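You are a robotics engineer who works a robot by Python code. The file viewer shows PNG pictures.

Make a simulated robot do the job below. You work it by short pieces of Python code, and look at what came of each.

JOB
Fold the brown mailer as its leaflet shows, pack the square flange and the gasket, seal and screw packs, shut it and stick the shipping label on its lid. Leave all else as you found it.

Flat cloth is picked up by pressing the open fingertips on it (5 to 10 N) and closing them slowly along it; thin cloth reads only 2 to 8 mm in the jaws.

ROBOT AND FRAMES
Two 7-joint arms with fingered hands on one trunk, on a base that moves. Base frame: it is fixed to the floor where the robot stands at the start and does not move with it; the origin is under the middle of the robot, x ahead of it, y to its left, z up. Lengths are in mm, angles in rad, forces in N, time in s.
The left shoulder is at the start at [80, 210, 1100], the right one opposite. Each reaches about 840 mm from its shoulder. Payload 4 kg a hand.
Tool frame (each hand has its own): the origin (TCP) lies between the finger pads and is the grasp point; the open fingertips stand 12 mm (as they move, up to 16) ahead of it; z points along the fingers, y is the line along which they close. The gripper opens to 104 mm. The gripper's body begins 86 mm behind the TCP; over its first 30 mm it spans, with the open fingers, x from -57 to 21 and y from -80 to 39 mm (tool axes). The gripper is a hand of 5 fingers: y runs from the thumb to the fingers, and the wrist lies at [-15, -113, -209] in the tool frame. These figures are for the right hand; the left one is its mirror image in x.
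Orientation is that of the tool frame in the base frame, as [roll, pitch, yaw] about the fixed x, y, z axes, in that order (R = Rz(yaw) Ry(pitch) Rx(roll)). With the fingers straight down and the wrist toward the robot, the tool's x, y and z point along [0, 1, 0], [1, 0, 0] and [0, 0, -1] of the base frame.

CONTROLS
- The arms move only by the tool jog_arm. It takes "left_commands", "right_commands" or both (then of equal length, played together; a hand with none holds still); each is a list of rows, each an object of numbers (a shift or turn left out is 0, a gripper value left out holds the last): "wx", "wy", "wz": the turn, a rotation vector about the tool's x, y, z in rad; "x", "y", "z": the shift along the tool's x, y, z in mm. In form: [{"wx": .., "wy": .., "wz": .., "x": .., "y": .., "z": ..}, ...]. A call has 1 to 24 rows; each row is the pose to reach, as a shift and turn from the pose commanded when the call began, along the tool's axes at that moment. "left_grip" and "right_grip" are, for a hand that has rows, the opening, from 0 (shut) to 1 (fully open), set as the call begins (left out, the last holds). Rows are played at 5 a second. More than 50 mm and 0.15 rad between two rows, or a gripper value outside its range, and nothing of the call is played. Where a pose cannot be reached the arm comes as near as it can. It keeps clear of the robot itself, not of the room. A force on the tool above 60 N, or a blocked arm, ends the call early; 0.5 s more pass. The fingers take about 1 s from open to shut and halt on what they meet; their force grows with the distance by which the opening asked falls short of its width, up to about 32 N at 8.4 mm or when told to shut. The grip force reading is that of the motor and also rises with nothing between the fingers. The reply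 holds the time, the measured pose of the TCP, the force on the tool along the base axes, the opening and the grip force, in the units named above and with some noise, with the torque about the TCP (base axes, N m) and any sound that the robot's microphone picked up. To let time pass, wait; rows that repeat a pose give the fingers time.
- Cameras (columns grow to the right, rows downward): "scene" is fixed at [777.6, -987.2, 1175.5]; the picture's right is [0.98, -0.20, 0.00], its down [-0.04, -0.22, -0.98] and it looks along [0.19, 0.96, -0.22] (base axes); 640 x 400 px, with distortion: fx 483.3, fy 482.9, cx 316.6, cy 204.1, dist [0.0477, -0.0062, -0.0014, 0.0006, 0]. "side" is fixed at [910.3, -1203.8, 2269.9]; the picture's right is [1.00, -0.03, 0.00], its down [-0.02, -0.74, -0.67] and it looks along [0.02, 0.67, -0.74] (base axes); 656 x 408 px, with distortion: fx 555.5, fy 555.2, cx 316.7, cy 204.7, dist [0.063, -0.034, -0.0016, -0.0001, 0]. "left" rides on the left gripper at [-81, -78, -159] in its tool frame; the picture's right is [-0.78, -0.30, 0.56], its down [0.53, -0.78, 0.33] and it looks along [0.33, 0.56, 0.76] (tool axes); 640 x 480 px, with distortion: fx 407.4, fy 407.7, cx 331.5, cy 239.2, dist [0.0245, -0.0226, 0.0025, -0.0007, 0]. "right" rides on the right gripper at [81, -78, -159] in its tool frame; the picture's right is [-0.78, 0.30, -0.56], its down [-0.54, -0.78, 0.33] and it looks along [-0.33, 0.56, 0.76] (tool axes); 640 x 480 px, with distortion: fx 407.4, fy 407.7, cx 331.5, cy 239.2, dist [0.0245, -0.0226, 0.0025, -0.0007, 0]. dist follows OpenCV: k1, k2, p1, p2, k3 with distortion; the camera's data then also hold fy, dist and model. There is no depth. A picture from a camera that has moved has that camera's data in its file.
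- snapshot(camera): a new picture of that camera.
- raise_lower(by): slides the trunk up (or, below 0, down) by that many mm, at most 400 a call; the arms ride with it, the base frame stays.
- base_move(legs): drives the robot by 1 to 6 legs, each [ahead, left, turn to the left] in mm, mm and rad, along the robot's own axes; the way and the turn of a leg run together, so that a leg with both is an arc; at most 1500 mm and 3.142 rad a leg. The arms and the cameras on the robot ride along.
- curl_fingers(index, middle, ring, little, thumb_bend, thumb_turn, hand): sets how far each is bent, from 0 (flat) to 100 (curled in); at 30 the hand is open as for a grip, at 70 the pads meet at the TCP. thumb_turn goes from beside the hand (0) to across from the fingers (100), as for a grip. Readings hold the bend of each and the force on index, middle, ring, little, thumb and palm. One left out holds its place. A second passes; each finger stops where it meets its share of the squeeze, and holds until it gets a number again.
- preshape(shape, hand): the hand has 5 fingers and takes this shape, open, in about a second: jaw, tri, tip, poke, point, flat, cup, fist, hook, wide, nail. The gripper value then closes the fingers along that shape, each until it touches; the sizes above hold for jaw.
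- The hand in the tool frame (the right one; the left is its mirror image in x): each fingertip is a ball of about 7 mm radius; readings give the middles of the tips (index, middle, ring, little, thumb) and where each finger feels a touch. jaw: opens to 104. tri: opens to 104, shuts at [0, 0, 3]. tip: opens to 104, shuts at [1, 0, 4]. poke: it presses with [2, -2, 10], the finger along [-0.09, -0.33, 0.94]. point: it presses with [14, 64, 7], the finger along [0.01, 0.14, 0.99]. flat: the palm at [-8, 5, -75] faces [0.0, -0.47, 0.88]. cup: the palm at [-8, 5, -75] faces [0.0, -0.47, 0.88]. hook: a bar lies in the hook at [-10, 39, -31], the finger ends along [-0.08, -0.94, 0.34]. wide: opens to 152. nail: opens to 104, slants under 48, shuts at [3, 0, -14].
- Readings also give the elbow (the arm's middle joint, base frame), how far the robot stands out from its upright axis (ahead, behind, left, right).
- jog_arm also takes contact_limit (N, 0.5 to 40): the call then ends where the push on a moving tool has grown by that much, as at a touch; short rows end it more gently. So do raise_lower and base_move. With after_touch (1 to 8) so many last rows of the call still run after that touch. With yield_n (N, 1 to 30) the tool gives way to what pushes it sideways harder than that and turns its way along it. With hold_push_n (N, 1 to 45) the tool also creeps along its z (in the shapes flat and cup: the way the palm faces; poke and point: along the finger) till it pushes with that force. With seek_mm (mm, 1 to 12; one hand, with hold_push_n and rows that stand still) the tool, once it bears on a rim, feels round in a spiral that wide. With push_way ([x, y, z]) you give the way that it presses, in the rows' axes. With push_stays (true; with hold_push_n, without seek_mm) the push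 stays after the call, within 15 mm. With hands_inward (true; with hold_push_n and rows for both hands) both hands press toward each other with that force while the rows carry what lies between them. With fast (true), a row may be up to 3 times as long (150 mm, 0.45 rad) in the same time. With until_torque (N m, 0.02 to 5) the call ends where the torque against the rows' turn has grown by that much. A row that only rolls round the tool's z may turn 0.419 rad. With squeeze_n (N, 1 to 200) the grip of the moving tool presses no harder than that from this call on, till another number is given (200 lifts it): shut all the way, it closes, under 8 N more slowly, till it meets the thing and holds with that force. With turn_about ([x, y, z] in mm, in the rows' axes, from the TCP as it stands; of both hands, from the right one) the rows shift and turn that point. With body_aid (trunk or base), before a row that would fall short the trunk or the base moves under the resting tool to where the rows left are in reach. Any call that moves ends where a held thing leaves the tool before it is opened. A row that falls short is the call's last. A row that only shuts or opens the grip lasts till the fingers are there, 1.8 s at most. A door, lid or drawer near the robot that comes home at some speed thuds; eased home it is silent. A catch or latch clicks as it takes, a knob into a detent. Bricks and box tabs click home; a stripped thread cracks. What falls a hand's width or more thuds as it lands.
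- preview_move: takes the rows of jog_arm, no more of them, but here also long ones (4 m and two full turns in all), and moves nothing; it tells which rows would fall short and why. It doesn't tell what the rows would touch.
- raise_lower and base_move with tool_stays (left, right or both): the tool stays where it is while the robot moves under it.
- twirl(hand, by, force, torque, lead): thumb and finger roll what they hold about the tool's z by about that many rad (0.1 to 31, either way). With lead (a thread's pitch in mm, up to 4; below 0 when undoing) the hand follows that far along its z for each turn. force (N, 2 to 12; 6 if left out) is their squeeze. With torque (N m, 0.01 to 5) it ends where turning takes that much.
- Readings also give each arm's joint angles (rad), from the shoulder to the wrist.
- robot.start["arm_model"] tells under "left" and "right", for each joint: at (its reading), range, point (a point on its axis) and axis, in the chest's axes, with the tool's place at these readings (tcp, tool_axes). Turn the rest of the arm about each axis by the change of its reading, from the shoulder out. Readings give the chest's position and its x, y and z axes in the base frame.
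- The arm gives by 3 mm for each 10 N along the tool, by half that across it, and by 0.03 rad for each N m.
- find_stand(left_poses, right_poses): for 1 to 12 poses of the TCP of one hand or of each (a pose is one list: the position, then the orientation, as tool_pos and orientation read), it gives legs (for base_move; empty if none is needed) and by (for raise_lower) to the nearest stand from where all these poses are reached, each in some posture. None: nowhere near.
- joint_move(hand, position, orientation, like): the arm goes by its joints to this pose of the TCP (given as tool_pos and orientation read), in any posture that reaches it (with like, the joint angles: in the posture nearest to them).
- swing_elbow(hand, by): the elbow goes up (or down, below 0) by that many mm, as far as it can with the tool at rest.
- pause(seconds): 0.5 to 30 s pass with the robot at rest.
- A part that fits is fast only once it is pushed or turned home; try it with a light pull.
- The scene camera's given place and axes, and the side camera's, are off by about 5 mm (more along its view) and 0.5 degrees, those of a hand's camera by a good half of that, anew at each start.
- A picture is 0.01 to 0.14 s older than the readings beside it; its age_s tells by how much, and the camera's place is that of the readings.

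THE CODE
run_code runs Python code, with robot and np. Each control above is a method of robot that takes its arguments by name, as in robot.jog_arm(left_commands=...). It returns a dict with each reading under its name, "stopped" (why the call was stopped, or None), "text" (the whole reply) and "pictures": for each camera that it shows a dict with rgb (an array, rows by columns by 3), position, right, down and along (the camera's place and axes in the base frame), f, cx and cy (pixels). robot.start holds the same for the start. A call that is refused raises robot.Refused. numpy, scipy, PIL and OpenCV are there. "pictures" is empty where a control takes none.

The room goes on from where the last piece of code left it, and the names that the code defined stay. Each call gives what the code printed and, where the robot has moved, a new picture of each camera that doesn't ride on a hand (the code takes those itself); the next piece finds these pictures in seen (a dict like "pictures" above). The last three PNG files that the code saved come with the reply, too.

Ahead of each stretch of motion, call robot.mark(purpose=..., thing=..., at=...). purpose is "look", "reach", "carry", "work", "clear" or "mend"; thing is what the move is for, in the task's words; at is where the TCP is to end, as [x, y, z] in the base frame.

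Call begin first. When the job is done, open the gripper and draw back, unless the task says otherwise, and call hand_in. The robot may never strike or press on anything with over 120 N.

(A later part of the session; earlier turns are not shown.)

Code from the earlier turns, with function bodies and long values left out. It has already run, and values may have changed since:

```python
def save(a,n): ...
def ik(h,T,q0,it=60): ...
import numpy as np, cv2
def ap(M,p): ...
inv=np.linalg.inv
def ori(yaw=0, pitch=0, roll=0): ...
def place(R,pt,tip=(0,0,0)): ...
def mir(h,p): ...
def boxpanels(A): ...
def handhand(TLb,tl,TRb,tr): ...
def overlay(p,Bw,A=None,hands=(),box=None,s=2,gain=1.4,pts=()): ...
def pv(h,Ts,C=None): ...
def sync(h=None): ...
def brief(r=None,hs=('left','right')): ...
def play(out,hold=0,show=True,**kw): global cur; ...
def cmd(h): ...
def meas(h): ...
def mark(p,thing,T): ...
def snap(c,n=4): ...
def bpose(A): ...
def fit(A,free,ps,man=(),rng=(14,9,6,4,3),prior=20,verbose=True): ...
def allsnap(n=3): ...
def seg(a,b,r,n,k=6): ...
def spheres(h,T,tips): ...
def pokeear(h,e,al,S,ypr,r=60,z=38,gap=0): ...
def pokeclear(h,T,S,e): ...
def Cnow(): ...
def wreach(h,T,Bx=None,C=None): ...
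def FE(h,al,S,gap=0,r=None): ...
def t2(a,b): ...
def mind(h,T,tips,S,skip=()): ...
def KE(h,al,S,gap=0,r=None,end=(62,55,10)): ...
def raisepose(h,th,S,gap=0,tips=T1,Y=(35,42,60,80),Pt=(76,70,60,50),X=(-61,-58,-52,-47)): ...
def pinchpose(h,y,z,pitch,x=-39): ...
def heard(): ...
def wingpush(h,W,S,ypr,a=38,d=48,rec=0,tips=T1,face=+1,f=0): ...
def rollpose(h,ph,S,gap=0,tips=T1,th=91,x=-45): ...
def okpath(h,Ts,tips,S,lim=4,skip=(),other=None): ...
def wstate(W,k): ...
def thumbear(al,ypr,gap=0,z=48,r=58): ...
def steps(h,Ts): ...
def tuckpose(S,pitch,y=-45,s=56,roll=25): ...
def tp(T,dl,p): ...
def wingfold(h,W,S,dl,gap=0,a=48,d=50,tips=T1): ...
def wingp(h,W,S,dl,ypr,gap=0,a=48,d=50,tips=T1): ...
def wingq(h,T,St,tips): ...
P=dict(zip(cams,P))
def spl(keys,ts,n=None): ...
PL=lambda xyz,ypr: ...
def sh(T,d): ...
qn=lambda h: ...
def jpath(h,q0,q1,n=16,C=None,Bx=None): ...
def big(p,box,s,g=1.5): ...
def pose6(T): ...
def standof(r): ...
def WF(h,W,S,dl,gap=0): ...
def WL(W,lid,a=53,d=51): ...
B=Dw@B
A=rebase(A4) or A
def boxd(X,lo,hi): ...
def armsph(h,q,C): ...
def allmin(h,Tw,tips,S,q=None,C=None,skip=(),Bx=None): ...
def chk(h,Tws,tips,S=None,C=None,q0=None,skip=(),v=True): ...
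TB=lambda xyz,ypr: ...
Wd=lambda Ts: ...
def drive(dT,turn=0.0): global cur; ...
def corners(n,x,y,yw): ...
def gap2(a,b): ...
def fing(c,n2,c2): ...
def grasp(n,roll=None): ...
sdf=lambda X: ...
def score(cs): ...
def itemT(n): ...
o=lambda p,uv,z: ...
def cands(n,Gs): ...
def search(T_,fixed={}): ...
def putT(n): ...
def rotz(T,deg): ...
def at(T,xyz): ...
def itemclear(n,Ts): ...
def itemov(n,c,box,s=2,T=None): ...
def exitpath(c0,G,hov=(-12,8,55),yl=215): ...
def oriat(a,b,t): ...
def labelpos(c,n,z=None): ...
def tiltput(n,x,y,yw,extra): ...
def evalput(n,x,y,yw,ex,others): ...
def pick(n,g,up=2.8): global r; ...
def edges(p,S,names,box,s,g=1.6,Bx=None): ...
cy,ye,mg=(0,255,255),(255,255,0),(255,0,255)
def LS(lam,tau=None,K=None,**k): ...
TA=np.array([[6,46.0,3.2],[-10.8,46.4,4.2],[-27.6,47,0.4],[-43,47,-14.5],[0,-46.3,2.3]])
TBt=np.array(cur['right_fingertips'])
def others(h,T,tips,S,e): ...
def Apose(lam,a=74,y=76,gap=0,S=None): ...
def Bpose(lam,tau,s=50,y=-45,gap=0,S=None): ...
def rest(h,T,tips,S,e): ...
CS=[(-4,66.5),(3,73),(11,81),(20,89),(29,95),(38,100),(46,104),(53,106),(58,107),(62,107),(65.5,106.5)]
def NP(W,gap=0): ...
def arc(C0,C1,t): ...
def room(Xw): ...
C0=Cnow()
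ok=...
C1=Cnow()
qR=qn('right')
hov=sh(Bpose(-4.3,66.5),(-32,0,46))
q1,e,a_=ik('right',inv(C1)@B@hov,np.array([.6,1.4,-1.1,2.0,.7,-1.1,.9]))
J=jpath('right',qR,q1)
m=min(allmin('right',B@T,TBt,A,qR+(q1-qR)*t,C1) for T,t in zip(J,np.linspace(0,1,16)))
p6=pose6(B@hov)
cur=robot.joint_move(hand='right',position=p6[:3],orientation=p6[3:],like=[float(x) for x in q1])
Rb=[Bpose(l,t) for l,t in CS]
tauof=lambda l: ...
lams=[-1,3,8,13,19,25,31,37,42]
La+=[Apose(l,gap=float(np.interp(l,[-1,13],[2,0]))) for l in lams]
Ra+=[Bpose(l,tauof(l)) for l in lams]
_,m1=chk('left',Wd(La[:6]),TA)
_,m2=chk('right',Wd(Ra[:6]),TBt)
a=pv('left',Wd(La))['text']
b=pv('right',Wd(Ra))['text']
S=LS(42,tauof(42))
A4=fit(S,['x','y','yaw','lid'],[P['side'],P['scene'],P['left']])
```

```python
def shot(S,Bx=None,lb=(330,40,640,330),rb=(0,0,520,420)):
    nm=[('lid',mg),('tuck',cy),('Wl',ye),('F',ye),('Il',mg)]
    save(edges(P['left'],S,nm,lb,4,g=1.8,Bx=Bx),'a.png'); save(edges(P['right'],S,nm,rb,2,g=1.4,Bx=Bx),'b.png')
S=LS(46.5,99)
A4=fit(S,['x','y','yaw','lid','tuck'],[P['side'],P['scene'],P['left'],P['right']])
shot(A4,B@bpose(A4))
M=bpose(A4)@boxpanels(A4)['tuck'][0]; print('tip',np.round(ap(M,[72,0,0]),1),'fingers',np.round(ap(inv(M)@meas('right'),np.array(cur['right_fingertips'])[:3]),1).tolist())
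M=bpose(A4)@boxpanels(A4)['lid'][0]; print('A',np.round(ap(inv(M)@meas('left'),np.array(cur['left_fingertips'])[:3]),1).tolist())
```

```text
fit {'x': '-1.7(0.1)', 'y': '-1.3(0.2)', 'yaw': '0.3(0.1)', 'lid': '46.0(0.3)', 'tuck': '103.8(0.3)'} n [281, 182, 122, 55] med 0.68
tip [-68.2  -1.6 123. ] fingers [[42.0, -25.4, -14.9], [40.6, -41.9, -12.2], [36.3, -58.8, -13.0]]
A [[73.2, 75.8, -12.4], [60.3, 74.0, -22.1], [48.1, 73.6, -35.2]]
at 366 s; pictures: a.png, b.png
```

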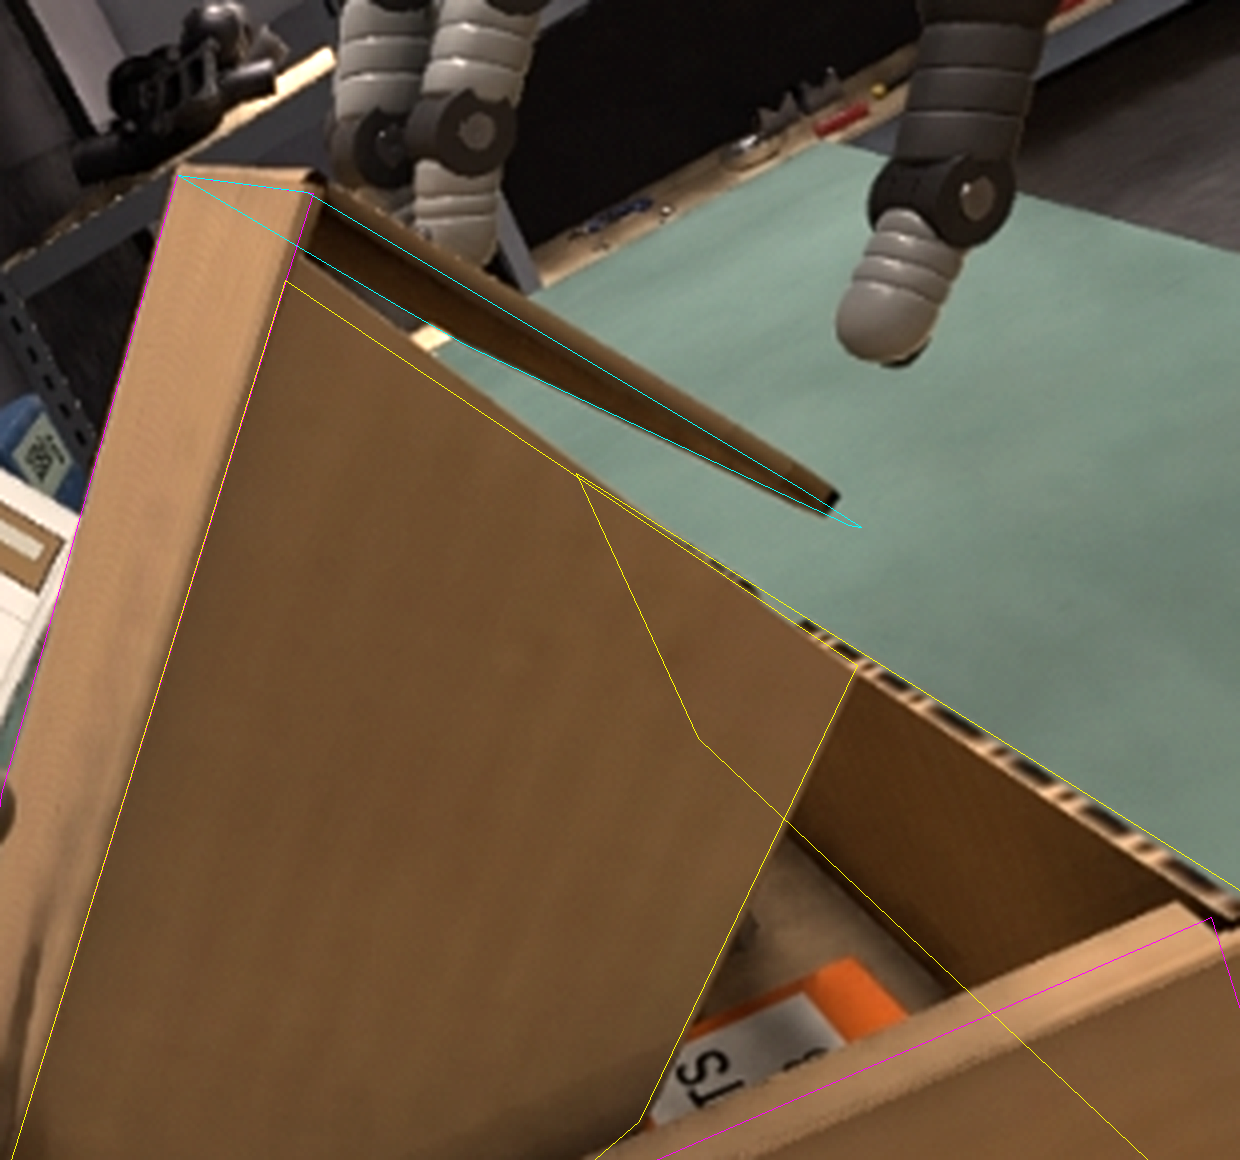

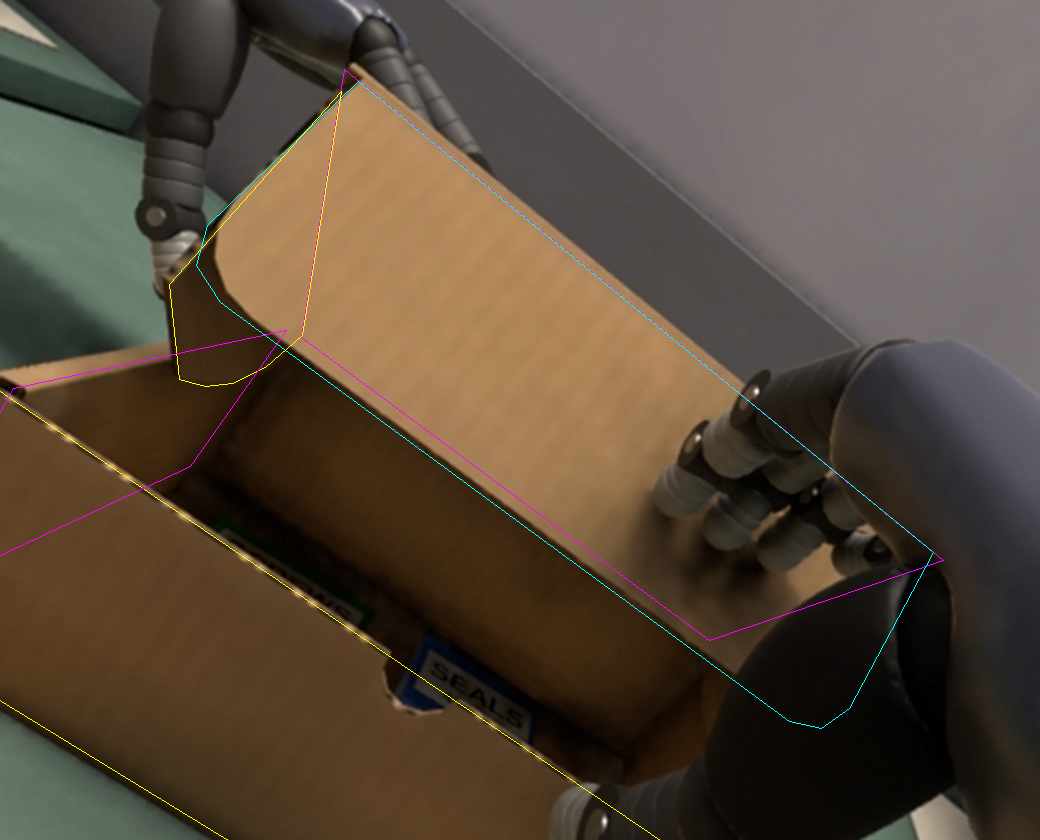

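```python
off=bpose(A4)
offR=cmd('right')[:3,3]-meas('right')[:3,3]; offL=cmd('left')[:3,3]-meas('left')[:3,3]
tR=np.array(cur['right_fingertips'])
def B2(lam,tau,s=40.3,n=-12.2):
    M=off@boxpanels(LS(lam,tau))['tuck'][0]; I=lambda v: np.interp(lam,[42,62,90],v)
    return sh(place(ori(I((11.2,10,10)),I((40.6,43,43)),I((-1.5,-3,-3))),ap(M,[s,-41.9,n]),tR[1]),offR)
def A2p(lam,gap=0): return sh(off@Apose(lam,gap=gap),offL)
print(np.round(B2(45.5,103.8,40.6)[:3,3]-cmd('right')[:3,3],1))
seq=[(48,105,0.3),(52,106.5,-.8),(56,108,-1),(59,108.7,-1)]
La=[A2p(l,g) for l,t,g in seq]; Ra=[B2(l,t) for l,t,g in seq]
print(steps('left',La),steps('right',Ra))
r=play({'left':La,'right':Ra})
allsnap(3)
S={**LS(59,108),'x':A4['x'],'y':A4['y'],'yaw':A4['yaw']}
A5=fit(S,['x','y','yaw','lid'],[P['side'],P['scene'],P['left'],P['right']])
shot(A5,B@bpose(A5)); save(overlay(P['side'],B@bpose(A5),A5,box=(220,110,340,230),s=8),'c.png')
```

```text
[ 0.2  0.2 -0.3]
(np.float64(8.078563321494165), 0.046794978403078336) (np.float64(11.78429168984391), 0.019781929149797386)
t 366.9 stopped: None []
  left tcp [ 24.3 109.9  96.8] ypr [-86.2  37.9  -4. ] cmd-meas [-0.5  4.3 -2.4] F [0.7 0.2 1.2] w 80.3 ff [1.0, 0.0, 0.1, 0.1, 0.0, 0.1]
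    tips [[20.9, 70.7, 123.3], [36.8, 71.2, 121.6], [54.5, 72.7, 123.8], [70.9, 82.4, 134.0], [20.7, 145.9, 64.7]] elbow [-224.  427.   78.] q [1.05, 0.8, -0.99, 1.46, 1.91, -1.37, -1.11]
  right tcp [-108.9  -38.6   91.8] ypr [10.  43.1 -2.9] cmd-meas [ 3.6 -1.1  0.7] F [-2.5 -0.2  0.9] w 72.2 ff [0.0, 3.1, 0.1, 0.0, 0.0, 0.0]
    tips [[-76.9, -27.5, 117.7], [-74.3, -44.1, 117.8], [-73.6, -61.1, 122.1], [-79.0, -76.3, 133.7], [-138.4, -43.8, 60.0]] elbow [-363. -385.  175.] q [0.79, 1.1, -2.16, 2.33, -0.57, -1.29, 1.54]
  note: ["left joints allow a turn about the tool's z of: [2.094, -3.665]", "right joints allow a turn about the tool's z of: [1.222, -0.873]"]
fit {'x': '-1.1(0.2)', 'y': '-0.6(0.2)', 'yaw': '0.1(0.1)', 'lid': '56.1(0.3)'} n [276, 118, 94, 64] med 0.8
at 367 s; pictures: scene, side, a.png, b.png, c.png
```

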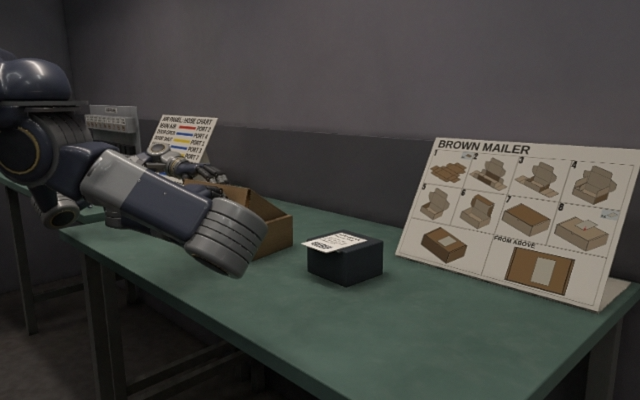

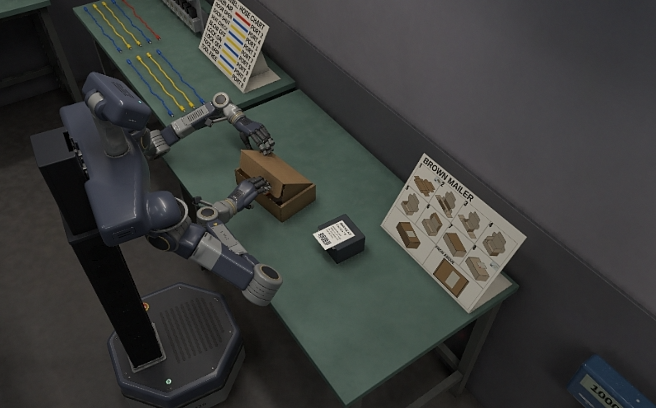

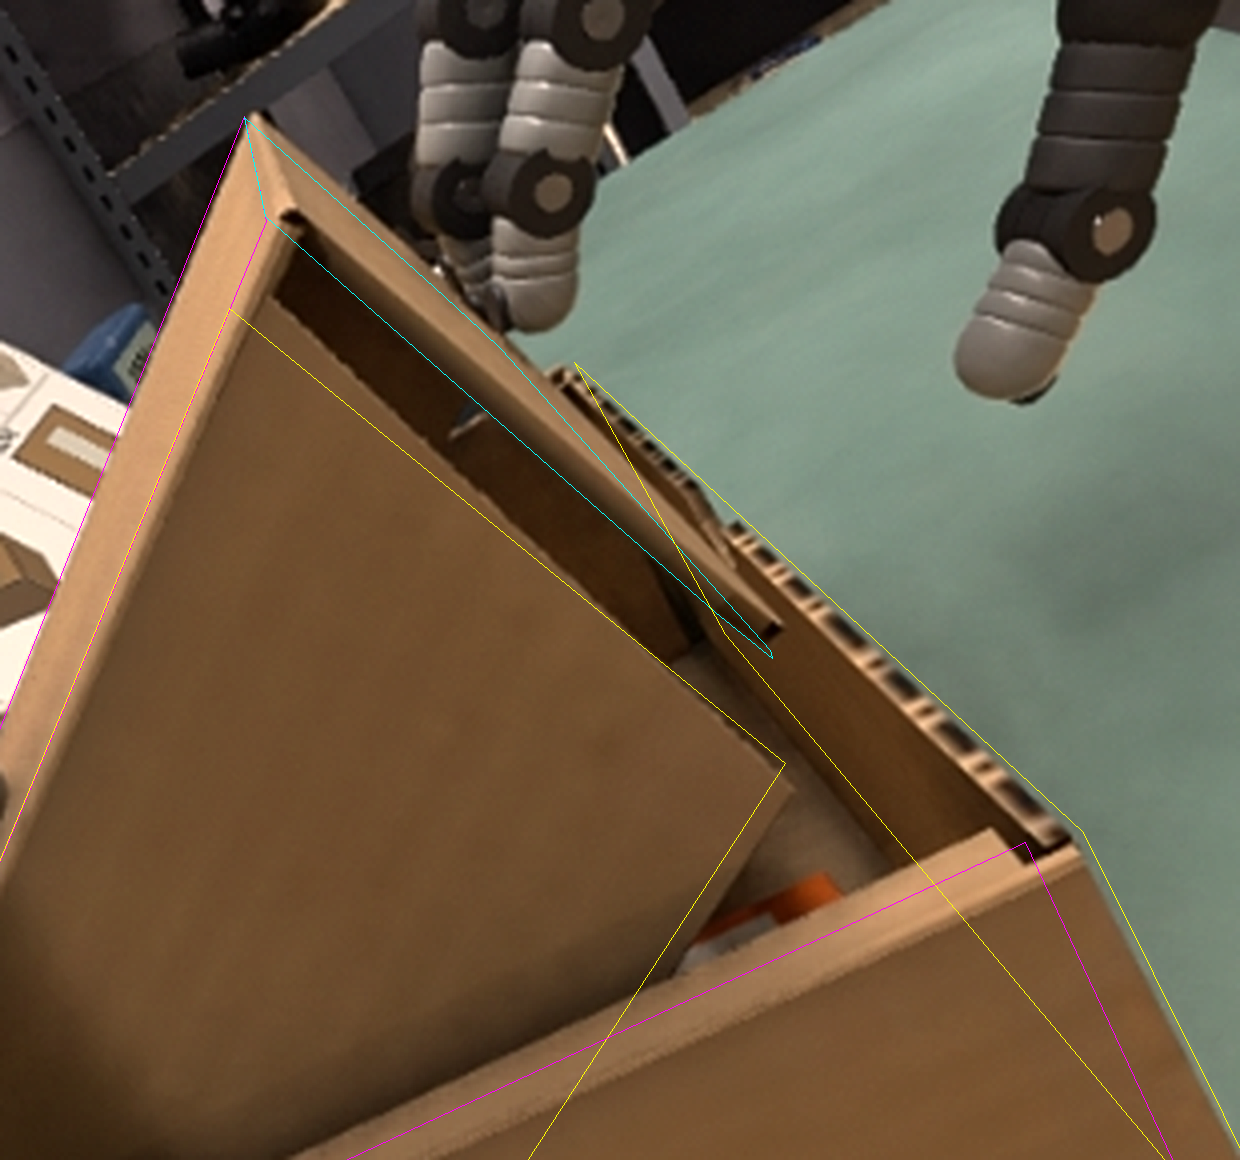

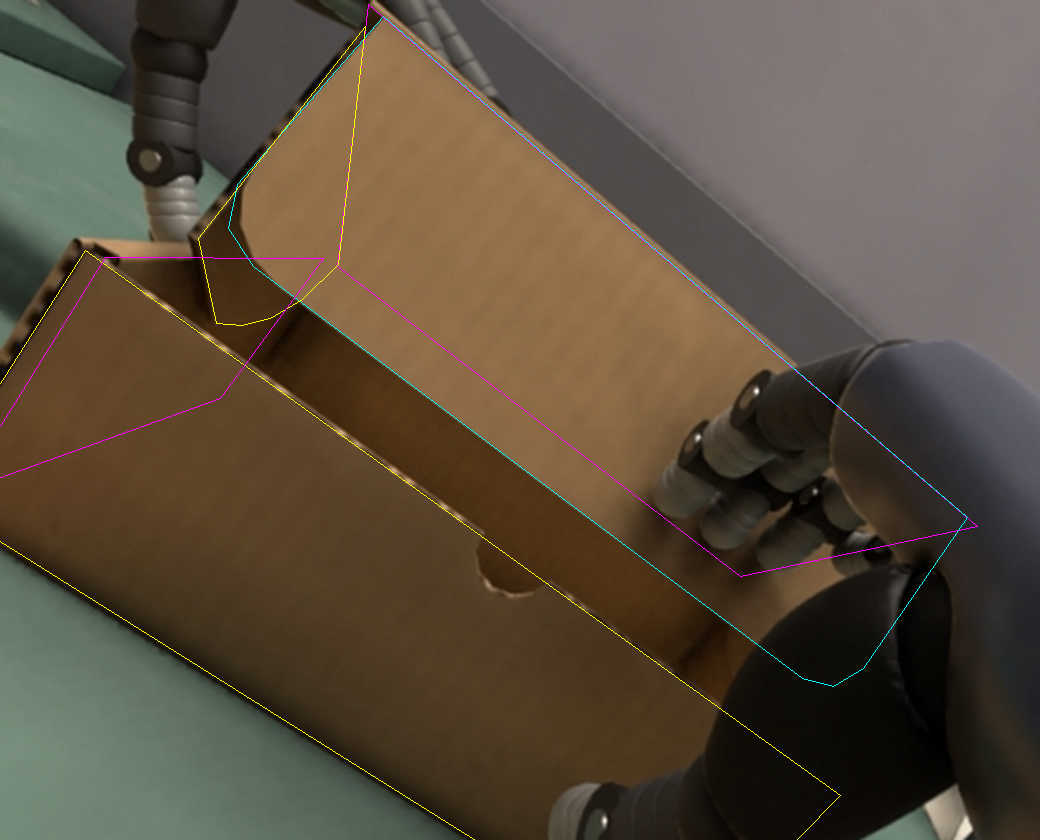

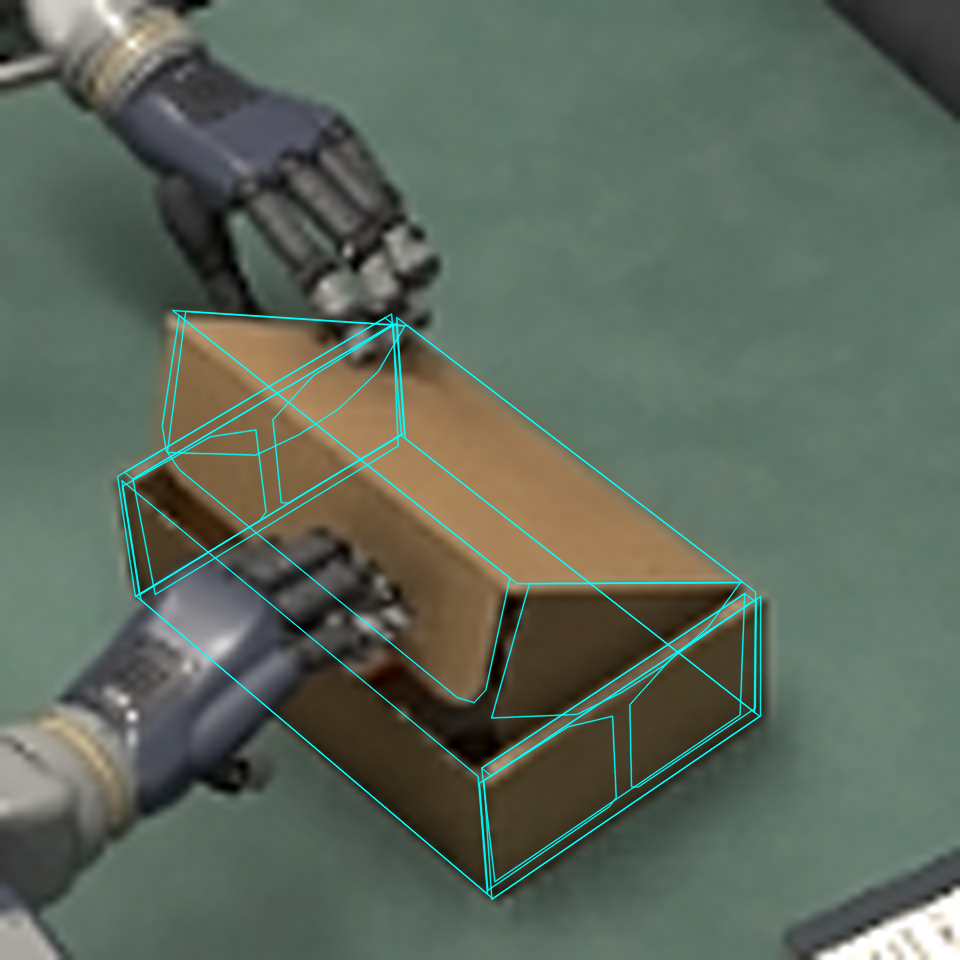

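```python
seq=[(62.5,62),(66,65),(69,67.5),(71.5,68.5)]
La=[A2p(l,-1) for l,b_ in seq]; Ra=[B2(b_,108.9) for l,b_ in seq]
r=play({'left':La,'right':Ra})
allsnap(3)
S={**LS(68,106),'x':A5['x'],'y':A5['y'],'yaw':A5['yaw']}
A5=fit(S,['x','y','yaw','lid'],[P['side'],P['scene'],P['left'],P['right']])
save(big(P['left'],(330,40,640,330),4,1.8),'a.png'); save(big(P['right'],(0,0,520,420),2,1.4),'b.png'); save(overlay(P['side'],B@bpose(A5),A5,box=(220,110,340,230),s=8),'c.png')
```

```text
t 368.2 stopped: None []
  left tcp [ 14.7 113.1  85.4] ypr [-83.8  38.4   0.8] cmd-meas [-0.5  1.5 -4.6] F [2.6 0.9 5.1] w 80.2 ff [4.4, 0.0, 0.0, 0.0, 0.0, 0.0]
    tips [[12.9, 71.7, 112.8], [29.0, 75.6, 111.2], [46.3, 78.8, 114.6], [61.1, 89.9, 125.8], [9.9, 148.6, 52.9]] elbow [-258.  423.   60.] q [1.16, 0.7, -1.04, 1.6, 1.81, -1.29, -1.12]
  right tcp [-113.8  -39.2   65.7] ypr [ 9.6 43.  -2.8] cmd-meas [ 3.8 -0.3  0.8] F [-3.   0.2 -0.2] w 71.9 ff [0.0, 2.4, 0.5, 0.0, 0.1, 0.1]
    tips [[-81.6, -28.4, 91.5], [-80.5, -45.5, 91.3], [-80.0, -61.4, 95.1], [-84.0, -77.2, 107.5], [-143.3, -44.3, 33.9]] elbow [-367. -382.  162.] q [0.8, 1.08, -2.27, 2.27, -0.68, -1.28, 1.62]
  note: ["left joints allow a turn about the tool's z of: [2.269, -3.491]", "right joints allow a turn about the tool's z of: [1.396, -1.047]"]
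fit {'x': '-0.7(0.1)', 'y': '-1.3(0.2)', 'yaw': '0.3(0.1)', 'lid': '66.3(0.1)'} n [270, 150, 144, 61] med 0.58
at 368 s; pictures: scene, side, a.png, b.png, c.png
```

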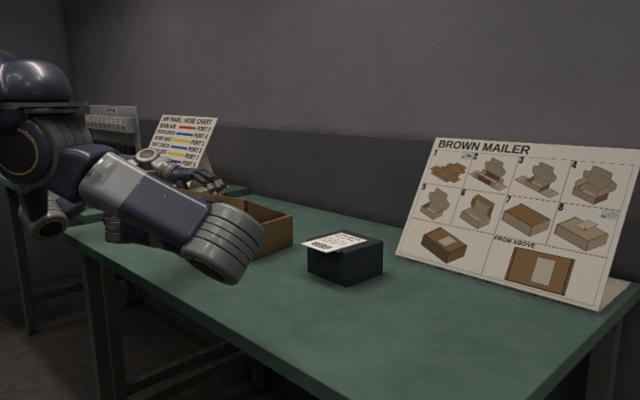

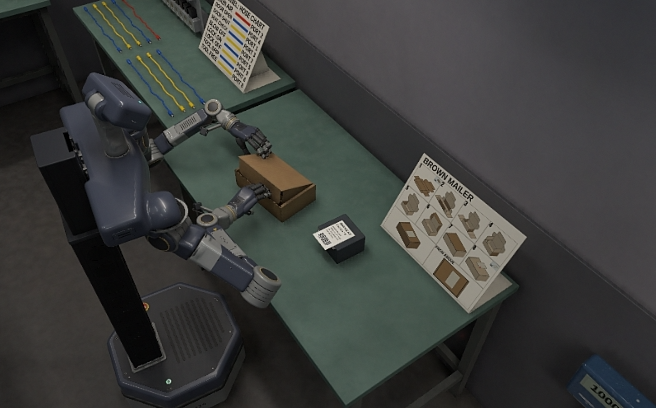

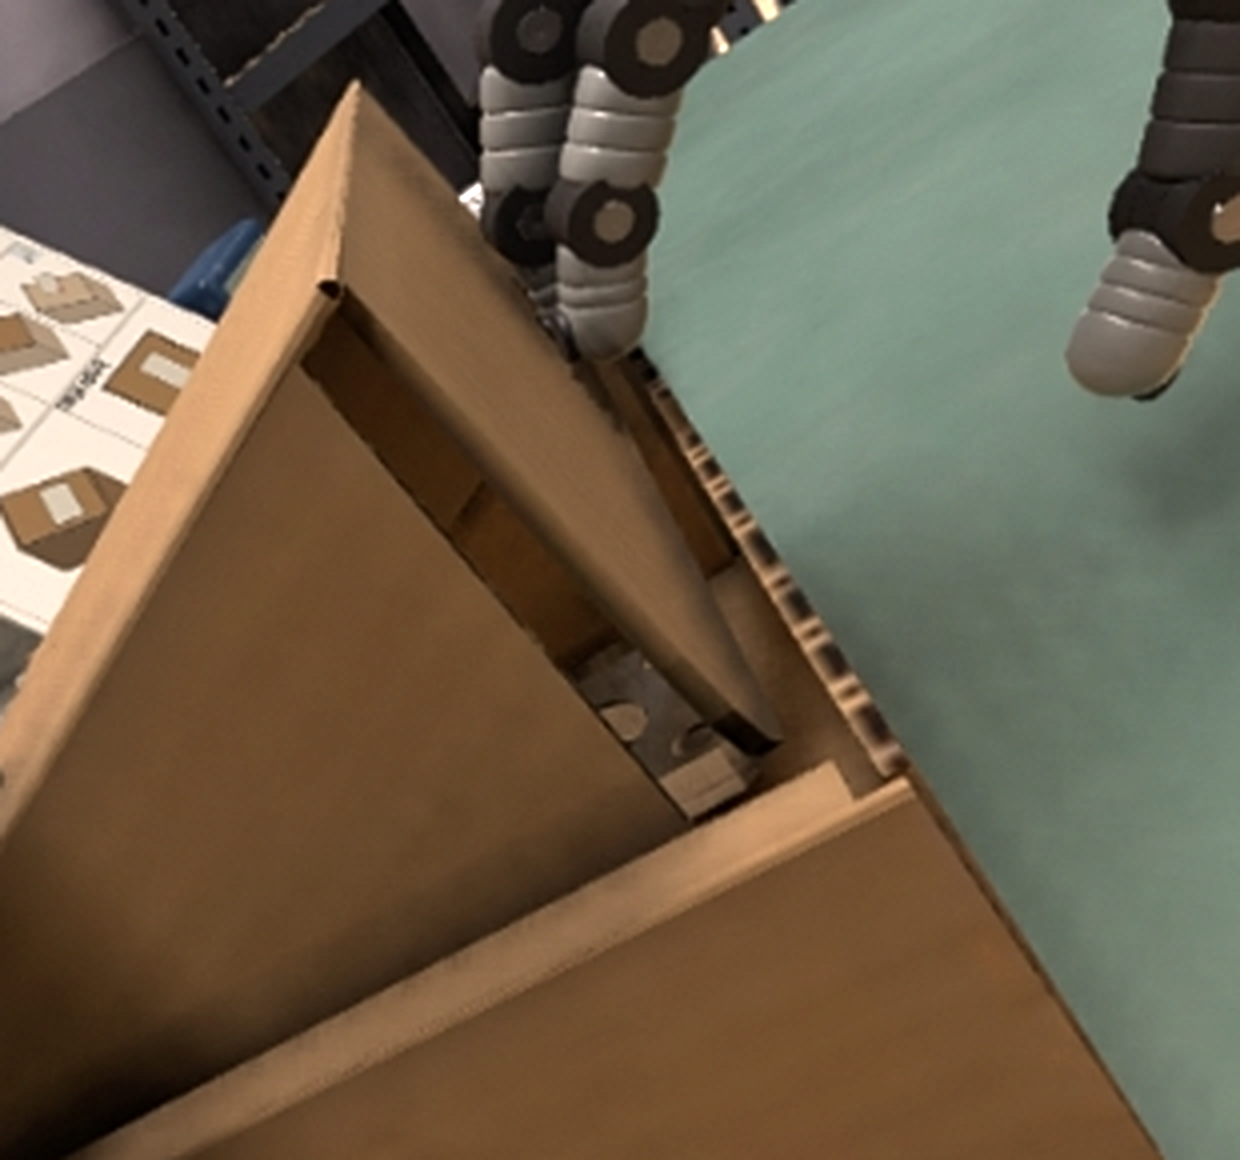

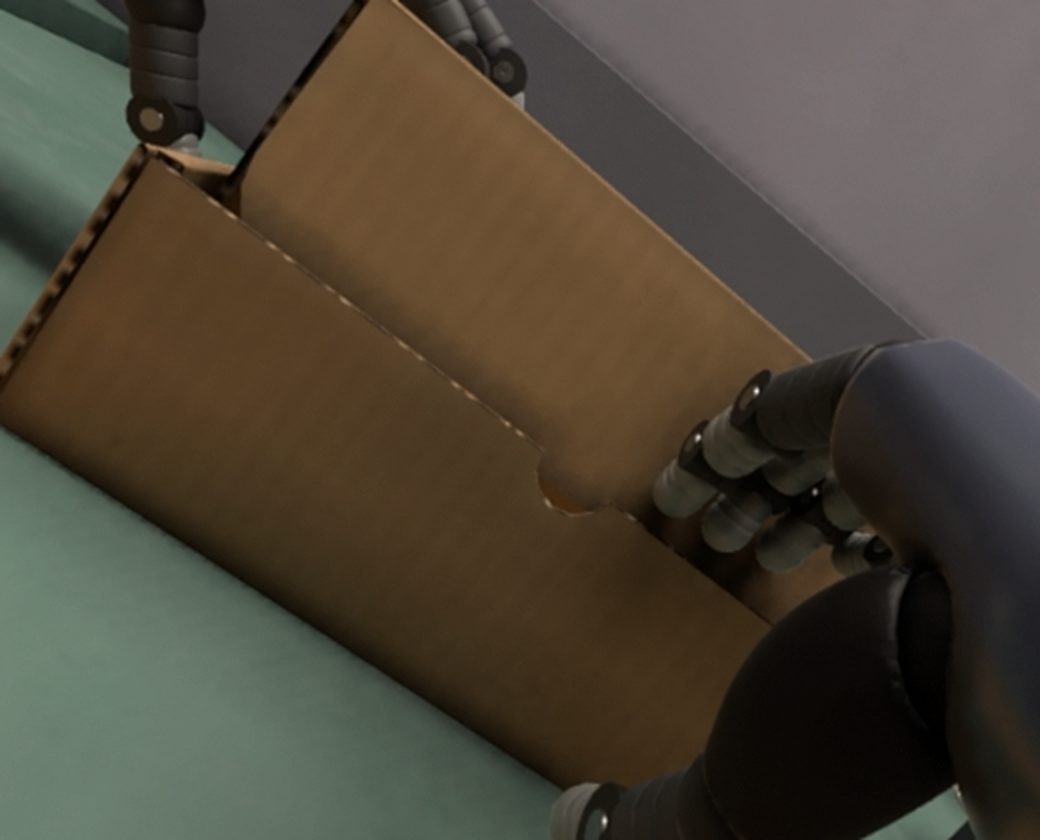

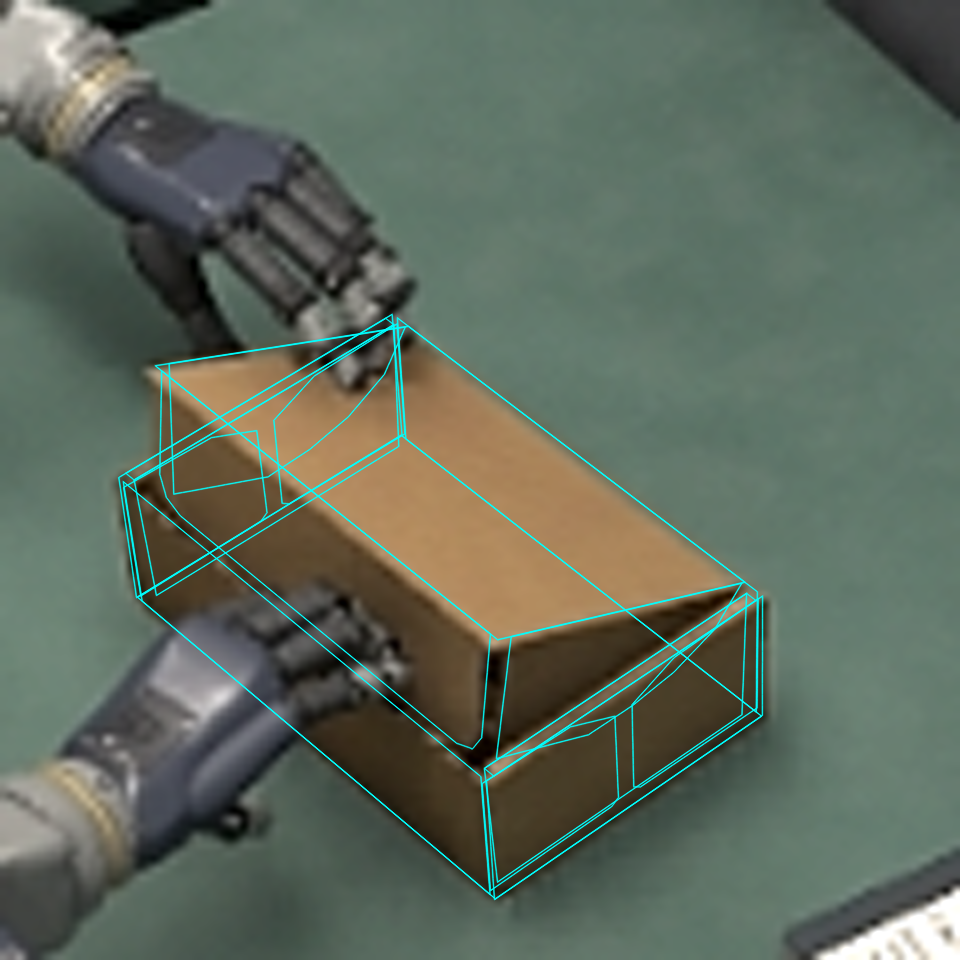

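```python
def Apose(lam,a=74,y=76,gap=0,S=None):
    S=LS(lam) if S is None else S; M,_=boxpanels(S)['lid']; I=lambda v: np.interp(lam,[-4,30,62,90],v)
    return place(ori(I((-90,-89,-86,-82)),I((38,38,38,38)),I((-21,-14,-3,6))),ap(M,[a,y,-8.4-gap]),mir('left',TA[0]))
c0=cmd('right')
La=[A2p(l,-1) for l in (74,76.5,79,82,85,88,90.5,92.5)]
Ra=[sh(c0,d) for d in ((0,0,0),(-3,0,0.5),(-8,0,2),(-16,-3,4),(-25,-8,7),(-32,-14,10),(-36,-19,12),(-37,-21,13))]
chk('left',Wd(La),TA,S=LS(90,92),skip=('lid',)); chk('right',Wd(Ra),TBt,S=LS(70,100),skip=('tuck',))
print(pv('right',Wd(Ra))['text'][:200])
mark('work','lid of the mailer',La[-1])
r=play({'left':La,'right':Ra}); print(heard() if False else [l for l in r['text'].split('\n') if 'sound' in l or 'heard' in l])
allsnap(3)
S={**LS(88,92),'x':A5['x'],'y':A5['y'],'yaw':A5['yaw']}
A5=fit(S,['x','y','yaw','lid'],[P['side'],P['scene'],P['left'],P['right']])
save(big(P['left'],(200,40,640,400),3,1.6),'a.png'); save(big(P['right'],(0,0,640,480),2,1.4),'b.png'); save(big(P['side'],(220,110,340,230),8,1.4),'c.png')
```

```text
left [14.6, 14.6, 14.7, 14.7, 14.7, 14.7, 14.8, 14.8] (14.6, 'Sl', 'thumb3') err 0.0 q [1.28, 0.55, -1.12, 1.69, 1.67, -1.23, -1.19] q4 [1.6 1.7] elbow z 836
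right [8.2, 8.6, 10.5, 15.1, 22.7, 29.7, 34.0, 35.4] (8.2, 'F', 'index3') err 0.0 q [0.93, 1.17, -2.39, 2.39, -0.75, -1.29, 1.66] q4 [2.3 2.4] elbow z 970
every row is in reach
right fingertips at the last pose, as now bent (base frame): [[751.0, 93.0, 906.0], [763.0, 81.0, 906.0], [774.0, 70.0, 910.0], [782.0, 54.0, 922.0], [716.0, 39.0, 848.0]]
t 370.5 stopped: None []
  left tcp [  4.9 112.8  57.7] ypr [-81.7  38.    6. ] cmd-meas [ 0.8  2.  -2.8] F [ 0.5 -0.6  3.3] w 80.3 ff [2.7, 0.2, 0.1, 0.0, 0.0, 0.1]
    tips [[4.7, 73.9, 82.4], [21.6, 76.2, 84.2], [37.5, 81.0, 88.6], [50.3, 93.3, 101.0], [-1.0, 148.4, 25.4]] elbow [-301.  404.   32.] q [1.28, 0.54, -1.11, 1.71, 1.66, -1.25, -1.17]
  right tcp [-149.9  -61.5   78.8] ypr [ 9.7 42.9 -2.8] cmd-meas [2.9 0.9 0.7] F [-1.1 -0.1  0.2] w 72.2 ff [0.0, 0.1, 0.1, 0.0, 0.0, 0.0]
    tips [[-117.7, -50.5, 104.5], [-115.6, -67.0, 103.9], [-115.6, -83.0, 108.8], [-120.0, -99.4, 120.5], [-179.5, -66.6, 47.1]] elbow [-396. -401.  188.] q [0.94, 1.15, -2.42, 2.4, -0.77, -1.31, 1.65]
  note: ["left joints allow a turn about the tool's z of: [2.443, -2.443]", "right joints allow a turn about the tool's z of: [1.571, -0.698]"]
[]
fit {'x': '-0.4(0.1)', 'y': '-0.6(0.2)', 'yaw': '0.3(0.1)', 'lid': '86.9(0.2)'} n [288, 141, 111, 86] med 0.62
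at 370 s; pictures: scene, side, a.png, b.png, c.png
```

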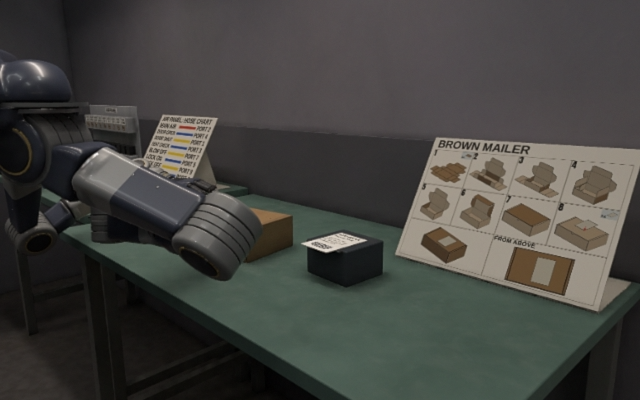

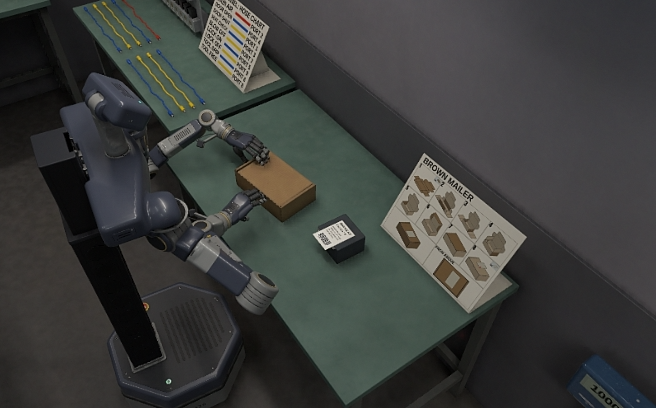

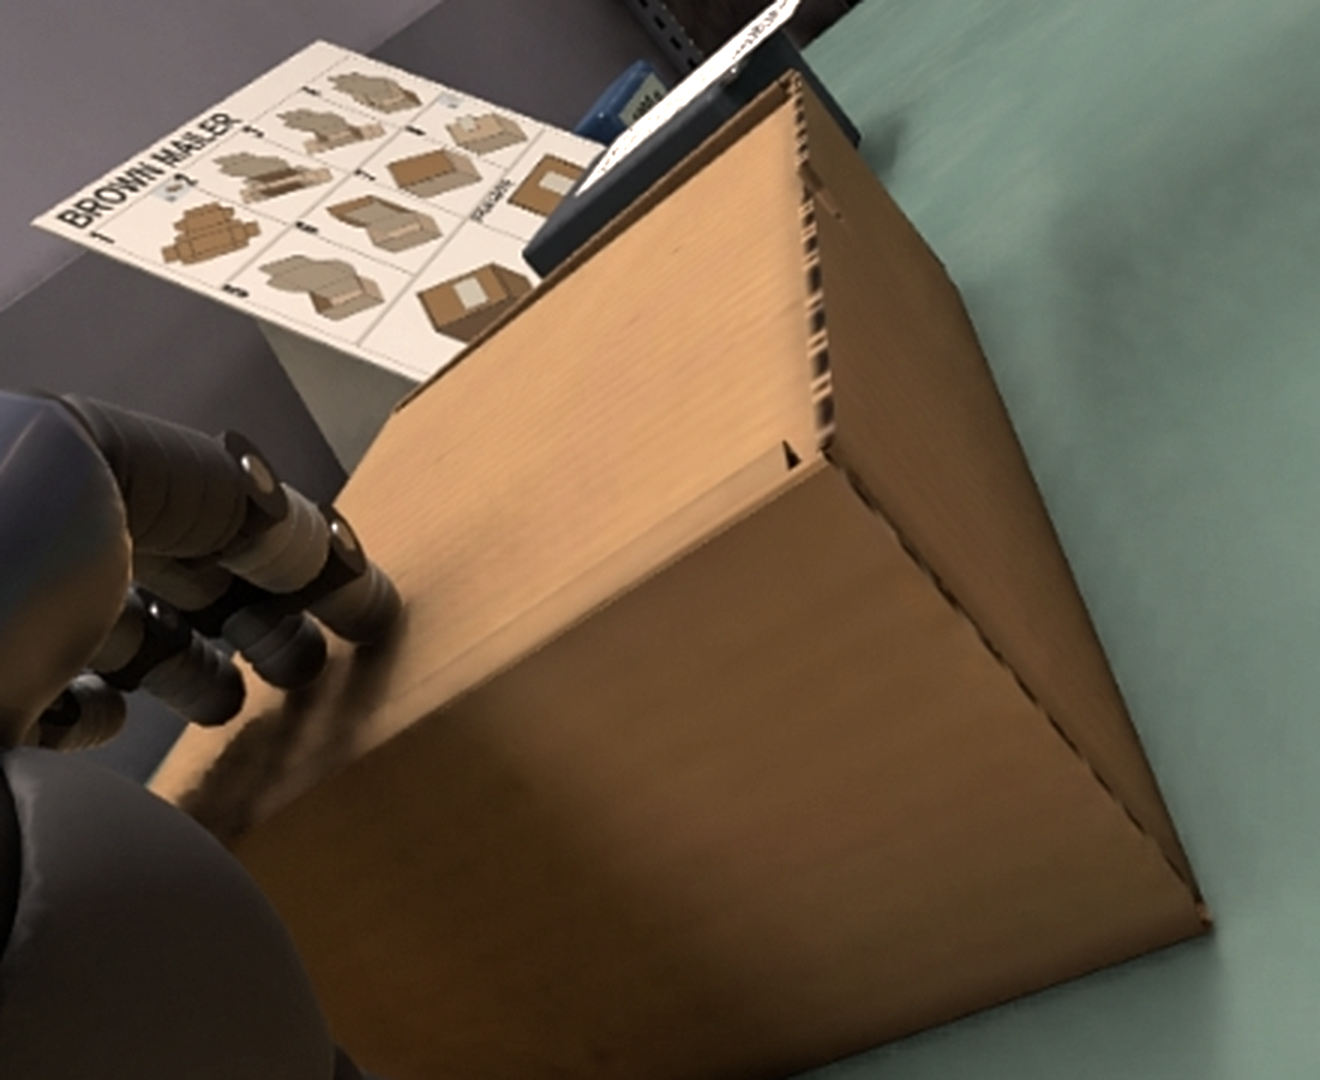

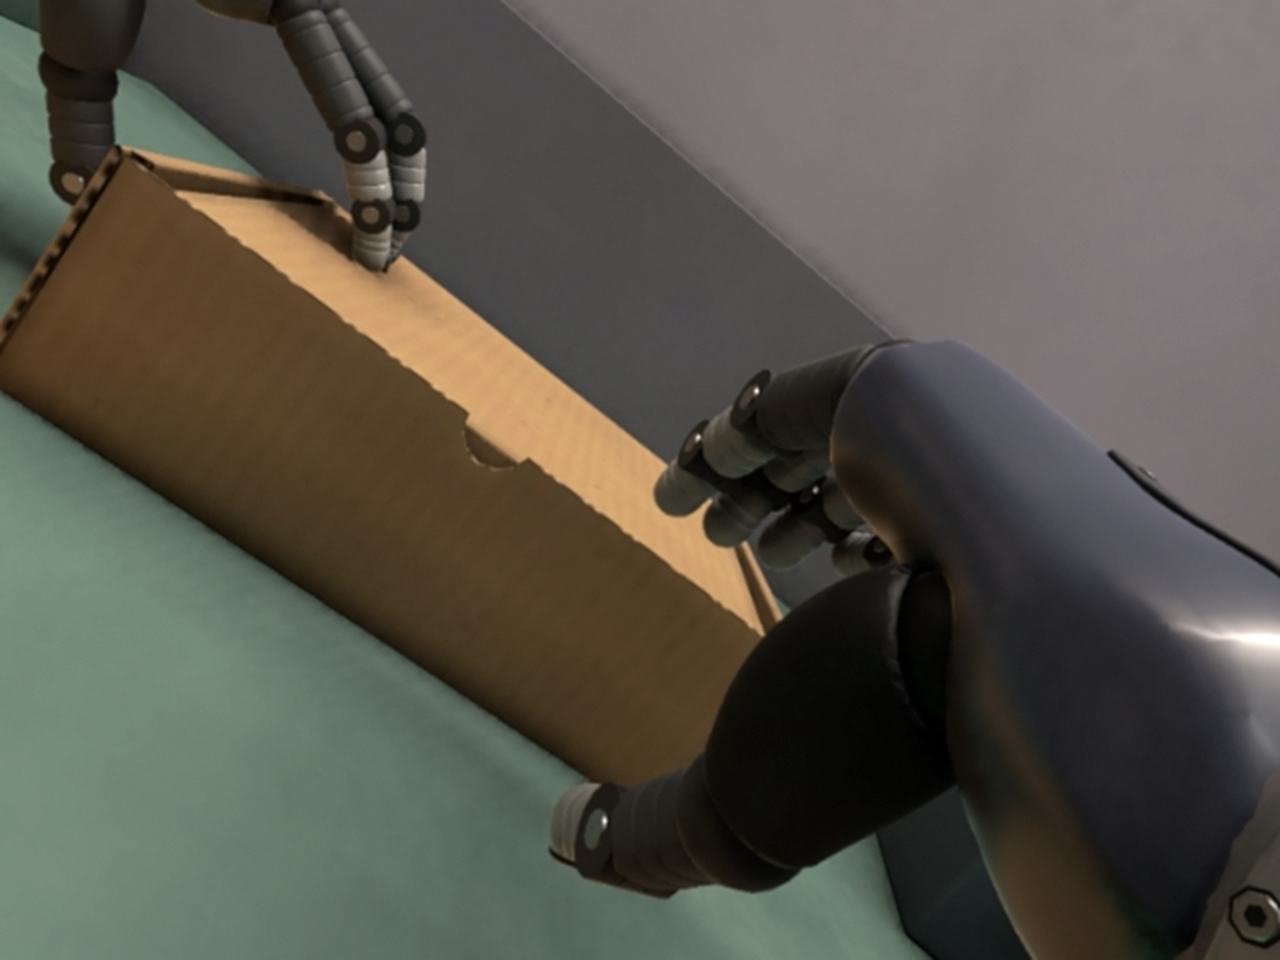

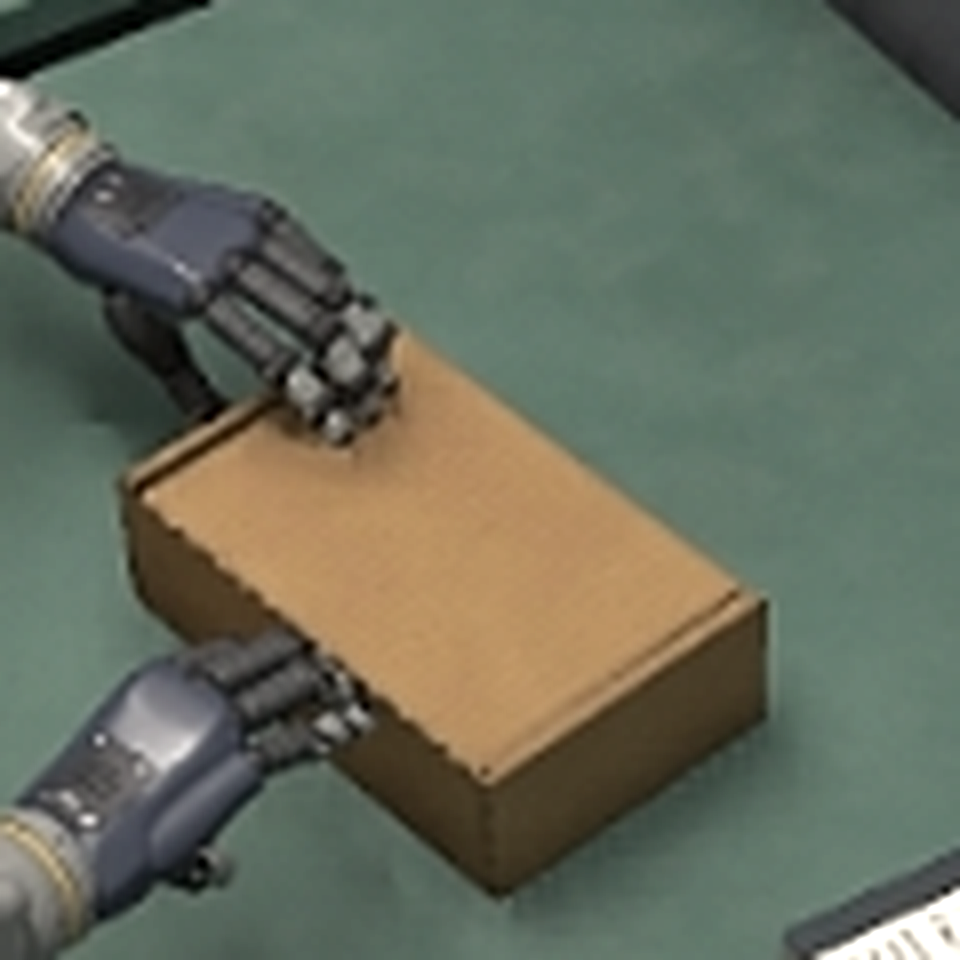

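```python
pc=snap('scene',10); ps=snap('side',10); pl=snap('left',8)
save(np.vstack([big(pl,(370,0,520,140),7,1.5)]),'a.png')
save(np.hstack([big(pc,(292,222,392,292),7,1.6),big(ps,(305,205,375,275),7,1.4)]),'b.png')
# rectify leaflet
import cv2
src=np.float32([[437,138],[634,152],[600,311],[396,254]]); dst=np.float32([[0,0],[1260,0],[1260,890],[0,890]])
Hh=cv2.getPerspectiveTransform(src,dst); save(np.clip(cv2.warpPerspective(pc['rgb'],Hh,(1260,890),flags=cv2.INTER_CUBIC).astype(float)*1.6,0,255).astype(np.uint8),'c.png')
```

```text
at 370 s; pictures: a.png, b.png, c.png
```

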